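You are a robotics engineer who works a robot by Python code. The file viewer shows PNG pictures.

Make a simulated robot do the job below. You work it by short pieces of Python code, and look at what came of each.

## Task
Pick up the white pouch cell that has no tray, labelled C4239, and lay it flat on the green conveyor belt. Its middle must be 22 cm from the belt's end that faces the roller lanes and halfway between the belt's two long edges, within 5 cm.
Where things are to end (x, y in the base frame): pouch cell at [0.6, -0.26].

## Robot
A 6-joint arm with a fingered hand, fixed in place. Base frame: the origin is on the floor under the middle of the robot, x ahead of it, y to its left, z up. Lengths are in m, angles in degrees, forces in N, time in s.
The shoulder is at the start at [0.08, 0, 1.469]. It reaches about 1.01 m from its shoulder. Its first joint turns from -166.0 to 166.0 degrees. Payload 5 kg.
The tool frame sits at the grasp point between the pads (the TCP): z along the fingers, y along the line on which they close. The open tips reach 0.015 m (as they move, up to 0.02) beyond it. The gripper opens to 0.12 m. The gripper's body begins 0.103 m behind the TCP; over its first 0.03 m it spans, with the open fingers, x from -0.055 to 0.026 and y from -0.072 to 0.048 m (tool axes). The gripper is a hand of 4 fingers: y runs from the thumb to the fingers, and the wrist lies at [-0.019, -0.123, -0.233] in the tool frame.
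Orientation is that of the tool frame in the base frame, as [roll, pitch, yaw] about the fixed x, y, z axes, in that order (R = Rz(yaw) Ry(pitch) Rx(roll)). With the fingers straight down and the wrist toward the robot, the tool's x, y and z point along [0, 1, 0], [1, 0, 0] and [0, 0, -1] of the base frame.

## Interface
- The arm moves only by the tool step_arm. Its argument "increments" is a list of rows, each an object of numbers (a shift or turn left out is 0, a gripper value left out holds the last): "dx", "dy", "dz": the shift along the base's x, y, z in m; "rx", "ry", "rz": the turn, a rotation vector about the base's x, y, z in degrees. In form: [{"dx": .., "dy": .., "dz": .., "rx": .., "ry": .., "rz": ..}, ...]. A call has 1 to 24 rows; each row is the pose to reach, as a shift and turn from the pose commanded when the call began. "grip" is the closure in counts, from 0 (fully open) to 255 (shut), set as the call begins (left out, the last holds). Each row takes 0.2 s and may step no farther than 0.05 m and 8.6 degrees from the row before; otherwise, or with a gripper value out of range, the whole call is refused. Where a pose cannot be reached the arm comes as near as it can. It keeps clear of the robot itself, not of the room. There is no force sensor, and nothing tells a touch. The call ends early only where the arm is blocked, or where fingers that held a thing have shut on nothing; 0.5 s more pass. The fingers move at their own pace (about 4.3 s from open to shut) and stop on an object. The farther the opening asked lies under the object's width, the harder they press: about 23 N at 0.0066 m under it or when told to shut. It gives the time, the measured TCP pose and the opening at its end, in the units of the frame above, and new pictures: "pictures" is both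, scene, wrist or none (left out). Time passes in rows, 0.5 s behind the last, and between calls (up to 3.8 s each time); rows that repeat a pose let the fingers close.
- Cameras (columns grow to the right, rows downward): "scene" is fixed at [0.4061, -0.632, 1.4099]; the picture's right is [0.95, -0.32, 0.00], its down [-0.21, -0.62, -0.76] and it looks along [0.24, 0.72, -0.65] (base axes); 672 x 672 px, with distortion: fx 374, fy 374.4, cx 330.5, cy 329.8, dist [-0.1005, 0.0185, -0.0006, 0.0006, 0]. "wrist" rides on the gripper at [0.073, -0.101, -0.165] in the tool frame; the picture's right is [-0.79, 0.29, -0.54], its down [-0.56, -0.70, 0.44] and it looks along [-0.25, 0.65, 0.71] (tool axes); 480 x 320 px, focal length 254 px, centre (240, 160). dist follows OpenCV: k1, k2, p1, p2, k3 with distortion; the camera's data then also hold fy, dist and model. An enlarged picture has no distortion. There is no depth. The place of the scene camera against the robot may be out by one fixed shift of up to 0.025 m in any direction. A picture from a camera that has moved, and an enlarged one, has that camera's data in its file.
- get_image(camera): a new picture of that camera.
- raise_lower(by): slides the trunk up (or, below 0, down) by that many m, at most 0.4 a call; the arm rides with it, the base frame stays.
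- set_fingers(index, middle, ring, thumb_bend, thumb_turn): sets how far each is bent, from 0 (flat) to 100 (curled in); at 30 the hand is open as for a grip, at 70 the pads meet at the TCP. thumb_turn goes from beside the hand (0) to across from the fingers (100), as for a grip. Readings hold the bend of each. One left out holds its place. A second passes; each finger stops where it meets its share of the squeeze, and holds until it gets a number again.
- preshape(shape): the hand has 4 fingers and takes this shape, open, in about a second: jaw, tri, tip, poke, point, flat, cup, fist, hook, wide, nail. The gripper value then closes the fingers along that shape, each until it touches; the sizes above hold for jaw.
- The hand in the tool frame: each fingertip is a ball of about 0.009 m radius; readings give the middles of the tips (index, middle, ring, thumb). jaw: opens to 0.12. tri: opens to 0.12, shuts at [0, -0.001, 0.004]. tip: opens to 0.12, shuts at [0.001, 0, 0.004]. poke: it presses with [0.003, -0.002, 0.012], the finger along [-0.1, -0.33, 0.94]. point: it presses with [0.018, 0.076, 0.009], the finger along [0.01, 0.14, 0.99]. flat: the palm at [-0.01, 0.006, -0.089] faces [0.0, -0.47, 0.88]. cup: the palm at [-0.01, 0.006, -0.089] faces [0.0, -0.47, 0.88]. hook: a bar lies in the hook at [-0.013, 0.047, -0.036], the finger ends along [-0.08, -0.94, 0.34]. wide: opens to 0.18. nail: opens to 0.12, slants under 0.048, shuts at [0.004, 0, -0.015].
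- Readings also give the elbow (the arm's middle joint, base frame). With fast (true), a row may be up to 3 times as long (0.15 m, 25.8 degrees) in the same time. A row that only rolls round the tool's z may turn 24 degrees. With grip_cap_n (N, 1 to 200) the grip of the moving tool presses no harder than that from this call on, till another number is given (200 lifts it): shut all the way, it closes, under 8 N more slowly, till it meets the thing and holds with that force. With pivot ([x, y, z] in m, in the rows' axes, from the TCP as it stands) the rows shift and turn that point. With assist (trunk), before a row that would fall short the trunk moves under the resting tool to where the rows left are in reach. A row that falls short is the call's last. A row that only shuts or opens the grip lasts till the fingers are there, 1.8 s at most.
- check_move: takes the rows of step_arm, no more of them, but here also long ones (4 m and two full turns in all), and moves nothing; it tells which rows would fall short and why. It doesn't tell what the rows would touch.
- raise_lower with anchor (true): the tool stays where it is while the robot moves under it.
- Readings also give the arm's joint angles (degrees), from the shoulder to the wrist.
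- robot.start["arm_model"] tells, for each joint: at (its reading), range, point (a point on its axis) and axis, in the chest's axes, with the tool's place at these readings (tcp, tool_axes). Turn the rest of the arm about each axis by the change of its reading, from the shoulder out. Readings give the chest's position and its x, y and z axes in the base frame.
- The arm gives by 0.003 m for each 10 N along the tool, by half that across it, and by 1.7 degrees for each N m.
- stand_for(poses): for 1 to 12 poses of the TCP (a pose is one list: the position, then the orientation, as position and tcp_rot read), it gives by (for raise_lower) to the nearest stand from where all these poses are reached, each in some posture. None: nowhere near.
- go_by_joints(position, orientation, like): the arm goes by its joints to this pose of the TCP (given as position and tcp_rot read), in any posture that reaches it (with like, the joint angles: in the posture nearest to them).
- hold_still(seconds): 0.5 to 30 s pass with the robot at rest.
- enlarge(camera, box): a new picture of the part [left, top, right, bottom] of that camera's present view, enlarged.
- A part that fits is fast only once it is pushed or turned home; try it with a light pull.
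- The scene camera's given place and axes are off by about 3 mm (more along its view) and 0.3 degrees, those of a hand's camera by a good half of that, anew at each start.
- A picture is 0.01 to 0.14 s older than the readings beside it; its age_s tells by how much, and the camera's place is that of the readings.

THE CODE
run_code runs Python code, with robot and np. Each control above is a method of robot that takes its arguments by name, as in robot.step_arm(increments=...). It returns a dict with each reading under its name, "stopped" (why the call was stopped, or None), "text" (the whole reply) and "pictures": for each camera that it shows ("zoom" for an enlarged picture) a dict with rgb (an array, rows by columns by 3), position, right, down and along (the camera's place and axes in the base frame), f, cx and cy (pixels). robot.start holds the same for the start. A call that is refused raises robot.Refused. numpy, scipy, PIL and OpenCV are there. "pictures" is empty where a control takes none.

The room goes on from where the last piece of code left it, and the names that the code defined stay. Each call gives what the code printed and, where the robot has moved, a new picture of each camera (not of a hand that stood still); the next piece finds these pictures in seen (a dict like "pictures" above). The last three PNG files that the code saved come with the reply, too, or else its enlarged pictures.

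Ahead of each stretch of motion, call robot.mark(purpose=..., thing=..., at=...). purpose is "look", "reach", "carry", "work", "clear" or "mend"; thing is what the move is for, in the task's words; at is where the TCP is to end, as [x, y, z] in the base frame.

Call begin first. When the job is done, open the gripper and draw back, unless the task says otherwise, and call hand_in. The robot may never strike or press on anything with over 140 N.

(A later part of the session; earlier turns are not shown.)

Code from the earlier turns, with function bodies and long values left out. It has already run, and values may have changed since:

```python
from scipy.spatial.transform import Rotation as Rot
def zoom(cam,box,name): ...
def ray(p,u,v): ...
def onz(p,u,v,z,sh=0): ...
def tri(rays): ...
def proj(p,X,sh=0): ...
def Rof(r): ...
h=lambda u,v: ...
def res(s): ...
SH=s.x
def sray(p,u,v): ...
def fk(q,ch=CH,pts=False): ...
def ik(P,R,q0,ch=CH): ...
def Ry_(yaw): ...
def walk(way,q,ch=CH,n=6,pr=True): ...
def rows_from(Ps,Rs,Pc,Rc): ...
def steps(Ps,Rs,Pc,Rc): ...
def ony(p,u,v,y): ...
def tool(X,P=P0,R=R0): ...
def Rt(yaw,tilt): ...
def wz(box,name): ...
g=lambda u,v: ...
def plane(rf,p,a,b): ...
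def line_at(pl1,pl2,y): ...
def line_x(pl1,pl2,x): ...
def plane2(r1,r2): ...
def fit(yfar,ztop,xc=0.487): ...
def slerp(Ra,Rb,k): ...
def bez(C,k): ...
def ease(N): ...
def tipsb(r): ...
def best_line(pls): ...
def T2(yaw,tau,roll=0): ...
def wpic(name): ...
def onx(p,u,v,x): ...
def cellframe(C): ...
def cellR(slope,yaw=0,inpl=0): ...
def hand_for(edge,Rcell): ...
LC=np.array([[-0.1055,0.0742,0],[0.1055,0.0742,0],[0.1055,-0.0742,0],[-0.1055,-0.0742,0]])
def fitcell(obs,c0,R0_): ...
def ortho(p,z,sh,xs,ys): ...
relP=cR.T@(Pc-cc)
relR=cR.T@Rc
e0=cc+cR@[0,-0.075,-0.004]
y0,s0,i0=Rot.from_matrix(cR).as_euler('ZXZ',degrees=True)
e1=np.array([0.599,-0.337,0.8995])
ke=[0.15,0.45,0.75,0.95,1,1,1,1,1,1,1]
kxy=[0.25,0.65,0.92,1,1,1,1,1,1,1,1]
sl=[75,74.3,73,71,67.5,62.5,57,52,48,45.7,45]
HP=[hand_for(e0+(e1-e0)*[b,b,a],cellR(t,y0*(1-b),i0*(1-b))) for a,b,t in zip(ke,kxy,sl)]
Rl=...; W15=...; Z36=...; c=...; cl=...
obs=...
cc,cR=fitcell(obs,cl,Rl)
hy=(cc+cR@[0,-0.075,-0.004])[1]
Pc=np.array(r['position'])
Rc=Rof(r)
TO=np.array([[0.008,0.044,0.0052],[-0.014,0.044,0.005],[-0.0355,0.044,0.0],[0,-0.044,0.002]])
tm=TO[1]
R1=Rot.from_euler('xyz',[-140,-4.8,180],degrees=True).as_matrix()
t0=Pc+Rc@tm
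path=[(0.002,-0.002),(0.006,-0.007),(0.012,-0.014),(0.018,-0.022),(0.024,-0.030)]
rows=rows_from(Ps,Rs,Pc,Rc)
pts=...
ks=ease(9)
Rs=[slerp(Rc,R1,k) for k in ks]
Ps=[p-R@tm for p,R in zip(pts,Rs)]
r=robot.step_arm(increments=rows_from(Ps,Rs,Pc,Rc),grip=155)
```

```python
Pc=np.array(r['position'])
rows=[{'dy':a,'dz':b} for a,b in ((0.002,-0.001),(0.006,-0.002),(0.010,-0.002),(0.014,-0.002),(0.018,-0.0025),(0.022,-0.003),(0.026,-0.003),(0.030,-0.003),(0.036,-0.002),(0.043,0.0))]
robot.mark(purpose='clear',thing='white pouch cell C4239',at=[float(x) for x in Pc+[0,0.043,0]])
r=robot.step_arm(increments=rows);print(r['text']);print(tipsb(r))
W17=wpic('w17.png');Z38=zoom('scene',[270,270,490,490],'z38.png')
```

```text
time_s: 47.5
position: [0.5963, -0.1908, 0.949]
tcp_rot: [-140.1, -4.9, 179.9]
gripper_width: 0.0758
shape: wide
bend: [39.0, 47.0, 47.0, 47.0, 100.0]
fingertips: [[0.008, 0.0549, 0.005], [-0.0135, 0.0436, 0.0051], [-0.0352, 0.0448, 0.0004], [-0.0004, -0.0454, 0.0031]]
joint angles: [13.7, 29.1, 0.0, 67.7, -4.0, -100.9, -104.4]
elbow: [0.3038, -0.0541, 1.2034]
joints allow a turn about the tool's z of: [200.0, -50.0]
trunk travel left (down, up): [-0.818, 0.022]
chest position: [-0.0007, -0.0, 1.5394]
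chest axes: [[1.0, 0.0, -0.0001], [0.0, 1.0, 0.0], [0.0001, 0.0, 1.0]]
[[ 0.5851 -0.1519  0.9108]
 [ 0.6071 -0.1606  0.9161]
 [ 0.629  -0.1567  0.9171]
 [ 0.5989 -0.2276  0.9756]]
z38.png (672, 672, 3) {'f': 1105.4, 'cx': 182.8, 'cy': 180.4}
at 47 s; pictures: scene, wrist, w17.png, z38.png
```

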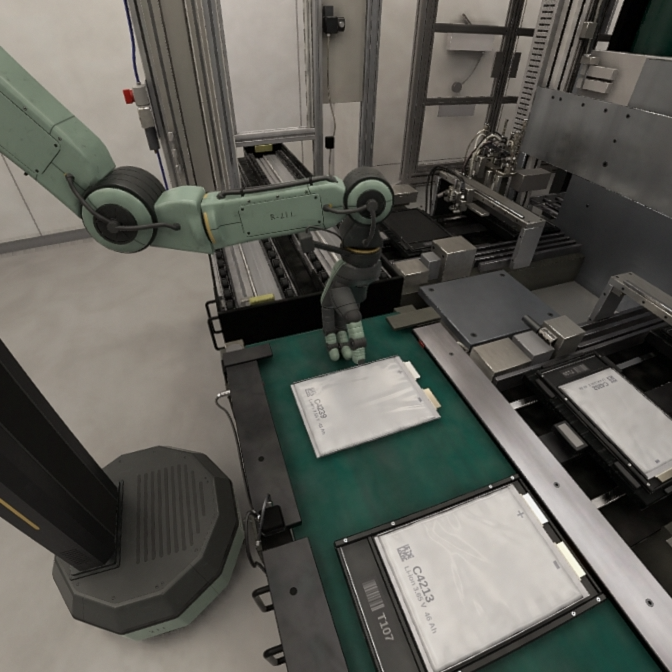

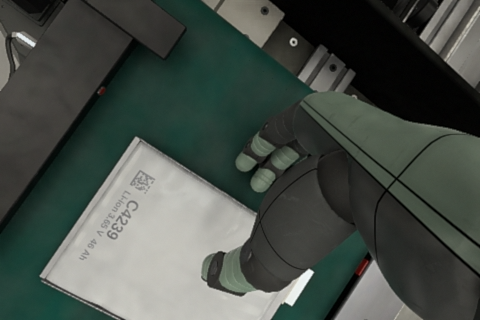

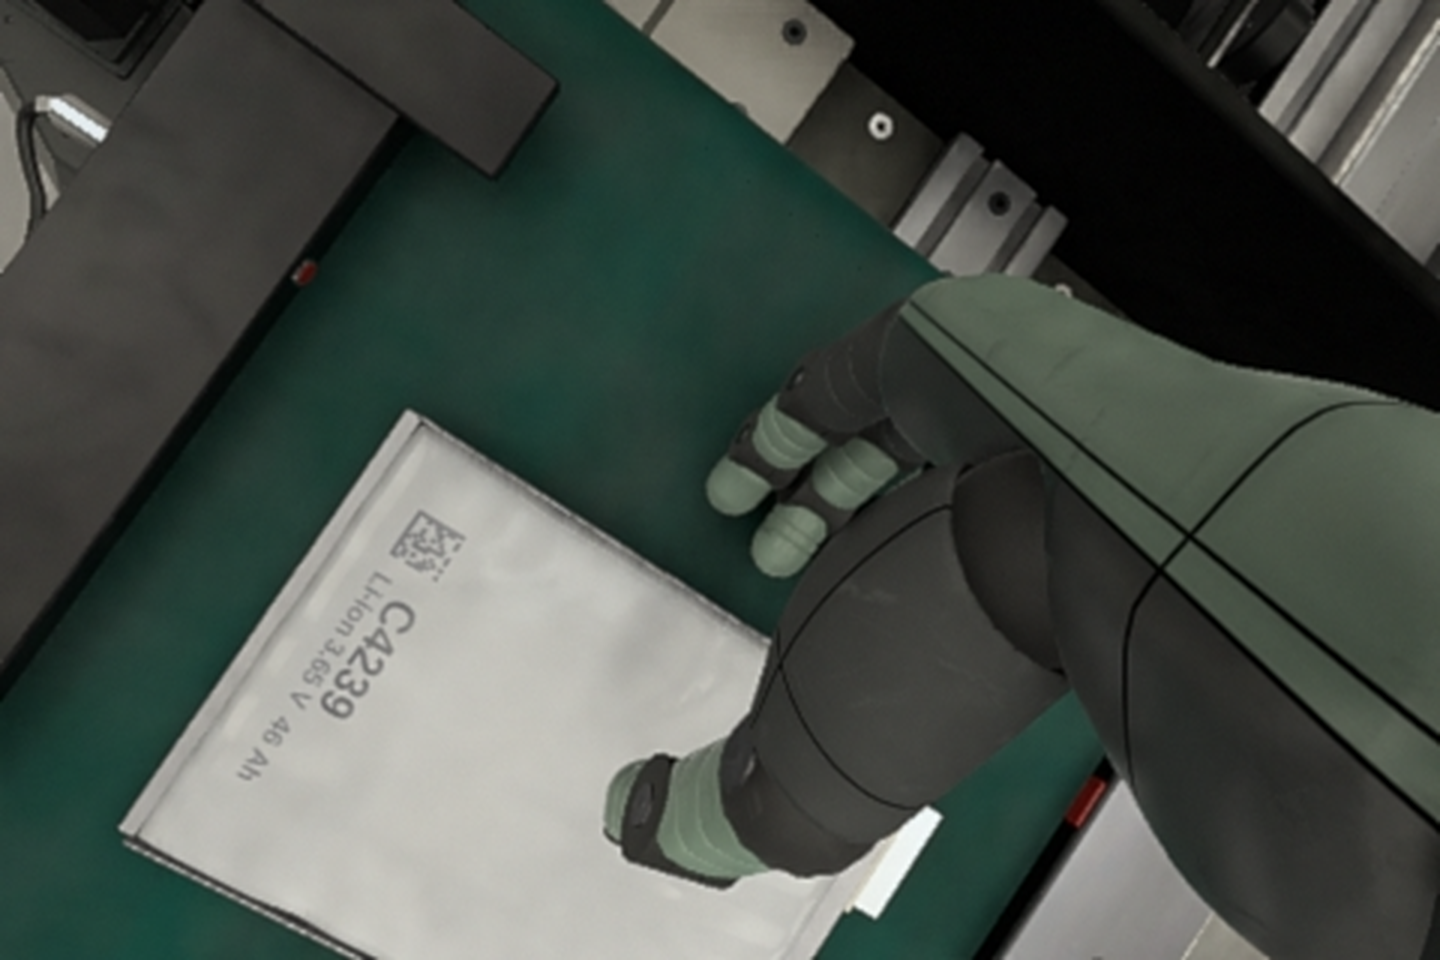

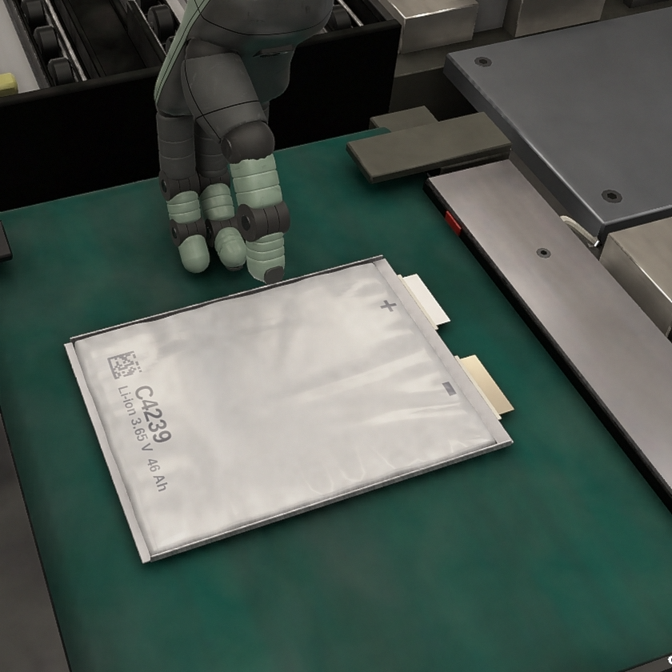

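```python
Cf=np.array([onz(Z38,*p,0.906,SH) for p in ((64,344),(386,259),(513,443),(142,562))]);print(Cf,Cf.mean(0))
Pc=np.array(r['position']);Rc=Rof(r)
P1=np.array([0.595,-0.16,1.06]);R1=Rt(145,12)
s=ease(10);s[0]=0.05;Ps=[bez([Pc,Pc+[0,0.008,0.075],P1],k) for k in s];Rs=[slerp(Rc,R1,k) for k in s]
print(steps(Ps,Rs,Pc,Rc))
rows=rows_from(Ps,Rs,Pc,Rc);c=robot.check_move(increments=rows)['text'];print(c)
if c.startswith('every row') and np.linalg.norm(Cf.mean(0)[:2]-[0.6,-0.26])<0.02:
    robot.mark(purpose='clear',thing='white pouch cell C4239',at=[float(x) for x in P1])
    r=robot.step_arm(increments=rows,grip=0);print(r['text']);print(tipsb(r))
    Z39=zoom('scene',[270,270,490,490],'z39.png')
    Z40=zoom('scene',[330,400,602,672],'z40.png')
```

```text
[[ 0.493  -0.1881  0.906 ]
 [ 0.7044 -0.1849  0.906 ]
 [ 0.7059 -0.3338  0.906 ]
 [ 0.4953 -0.3369  0.906 ]] [ 0.5996 -0.2609  0.906 ]
(np.float64(0.01779415267925808), np.float64(6.746916366976602))
every row is in reach
fingertips at the last pose, as now bent (base frame): [[0.618, -0.113, 1.042], [0.63, -0.134, 1.046], [0.649, -0.146, 1.05], [0.569, -0.197, 1.065]]
time_s: 49.7
position: [0.5947, -0.1609, 1.0591]
tcp_rot: [-168.2, 0.2, 145.0]
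gripper_width: 0.1801
shape: wide
bend: [14.0, 15.0, 12.0, 0.0, 100.0]
fingertips: [[0.0075, 0.0991, -0.0196], [-0.0155, 0.0998, -0.0185], [-0.0359, 0.0997, -0.0226], [0.0, -0.1013, -0.0185]]
joint angles: [25.3, 27.0, 0.0, 89.8, 26.4, -109.9, -69.7]
elbow: [0.2792, -0.0915, 1.1948]
joints allow a turn about the tool's z of: [150.0, -10.0]
trunk travel left (down, up): [-0.818, 0.022]
chest position: [-0.0007, -0.0003, 1.5394]
chest axes: [[1.0, 0.0, -0.0001], [0.0, 1.0, 0.0003], [0.0001, -0.0003, 1.0]]
[[ 0.6465 -0.0739  1.058 ]
 [ 0.6656 -0.0867  1.0569]
 [ 0.6827 -0.0978  1.061 ]
 [ 0.5399 -0.2389  1.0979]]
z39.png (672, 672, 3) {'f': 1105.4, 'cx': 182.8, 'cy': 180.4}
z40.png (672, 672, 3) {'f': 789.4, 'cx': 11.6, 'cy': -148.7}
at 50 s; pictures: scene, wrist, z39.png, z40.png
```

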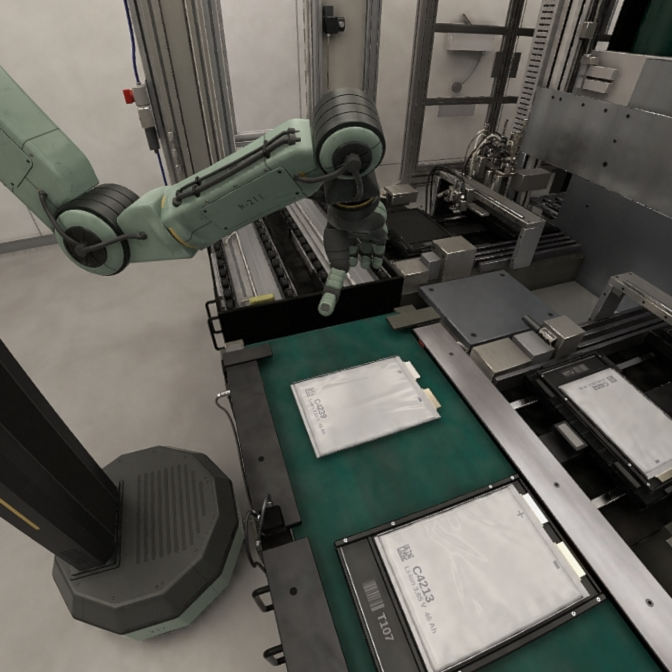

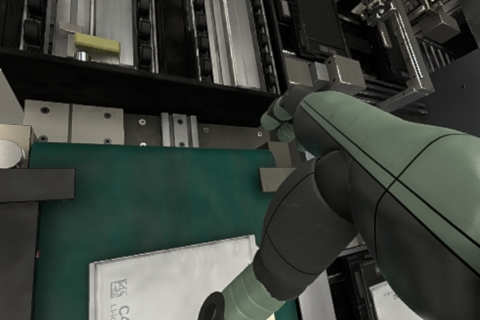

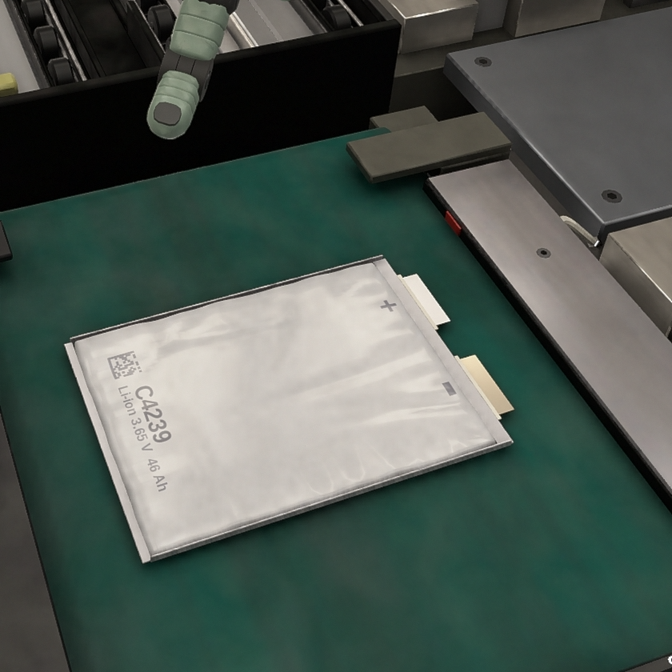

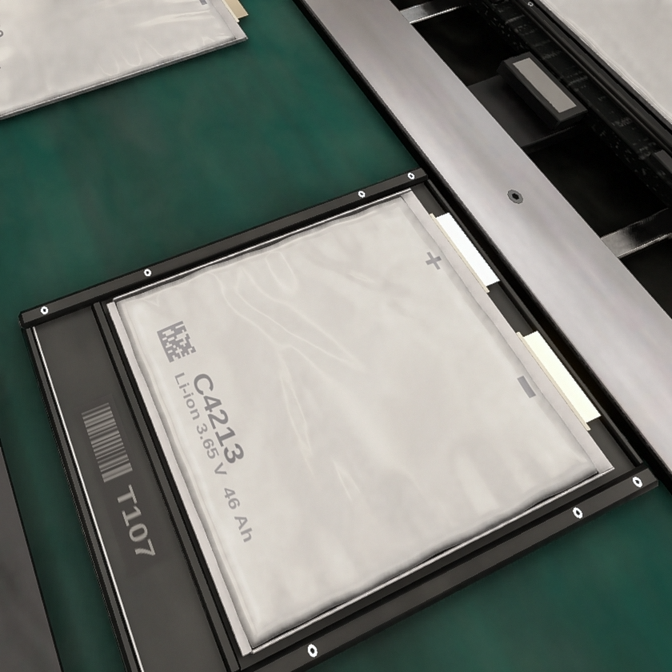

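Request:
hand_in()

```text
Handed in.
```

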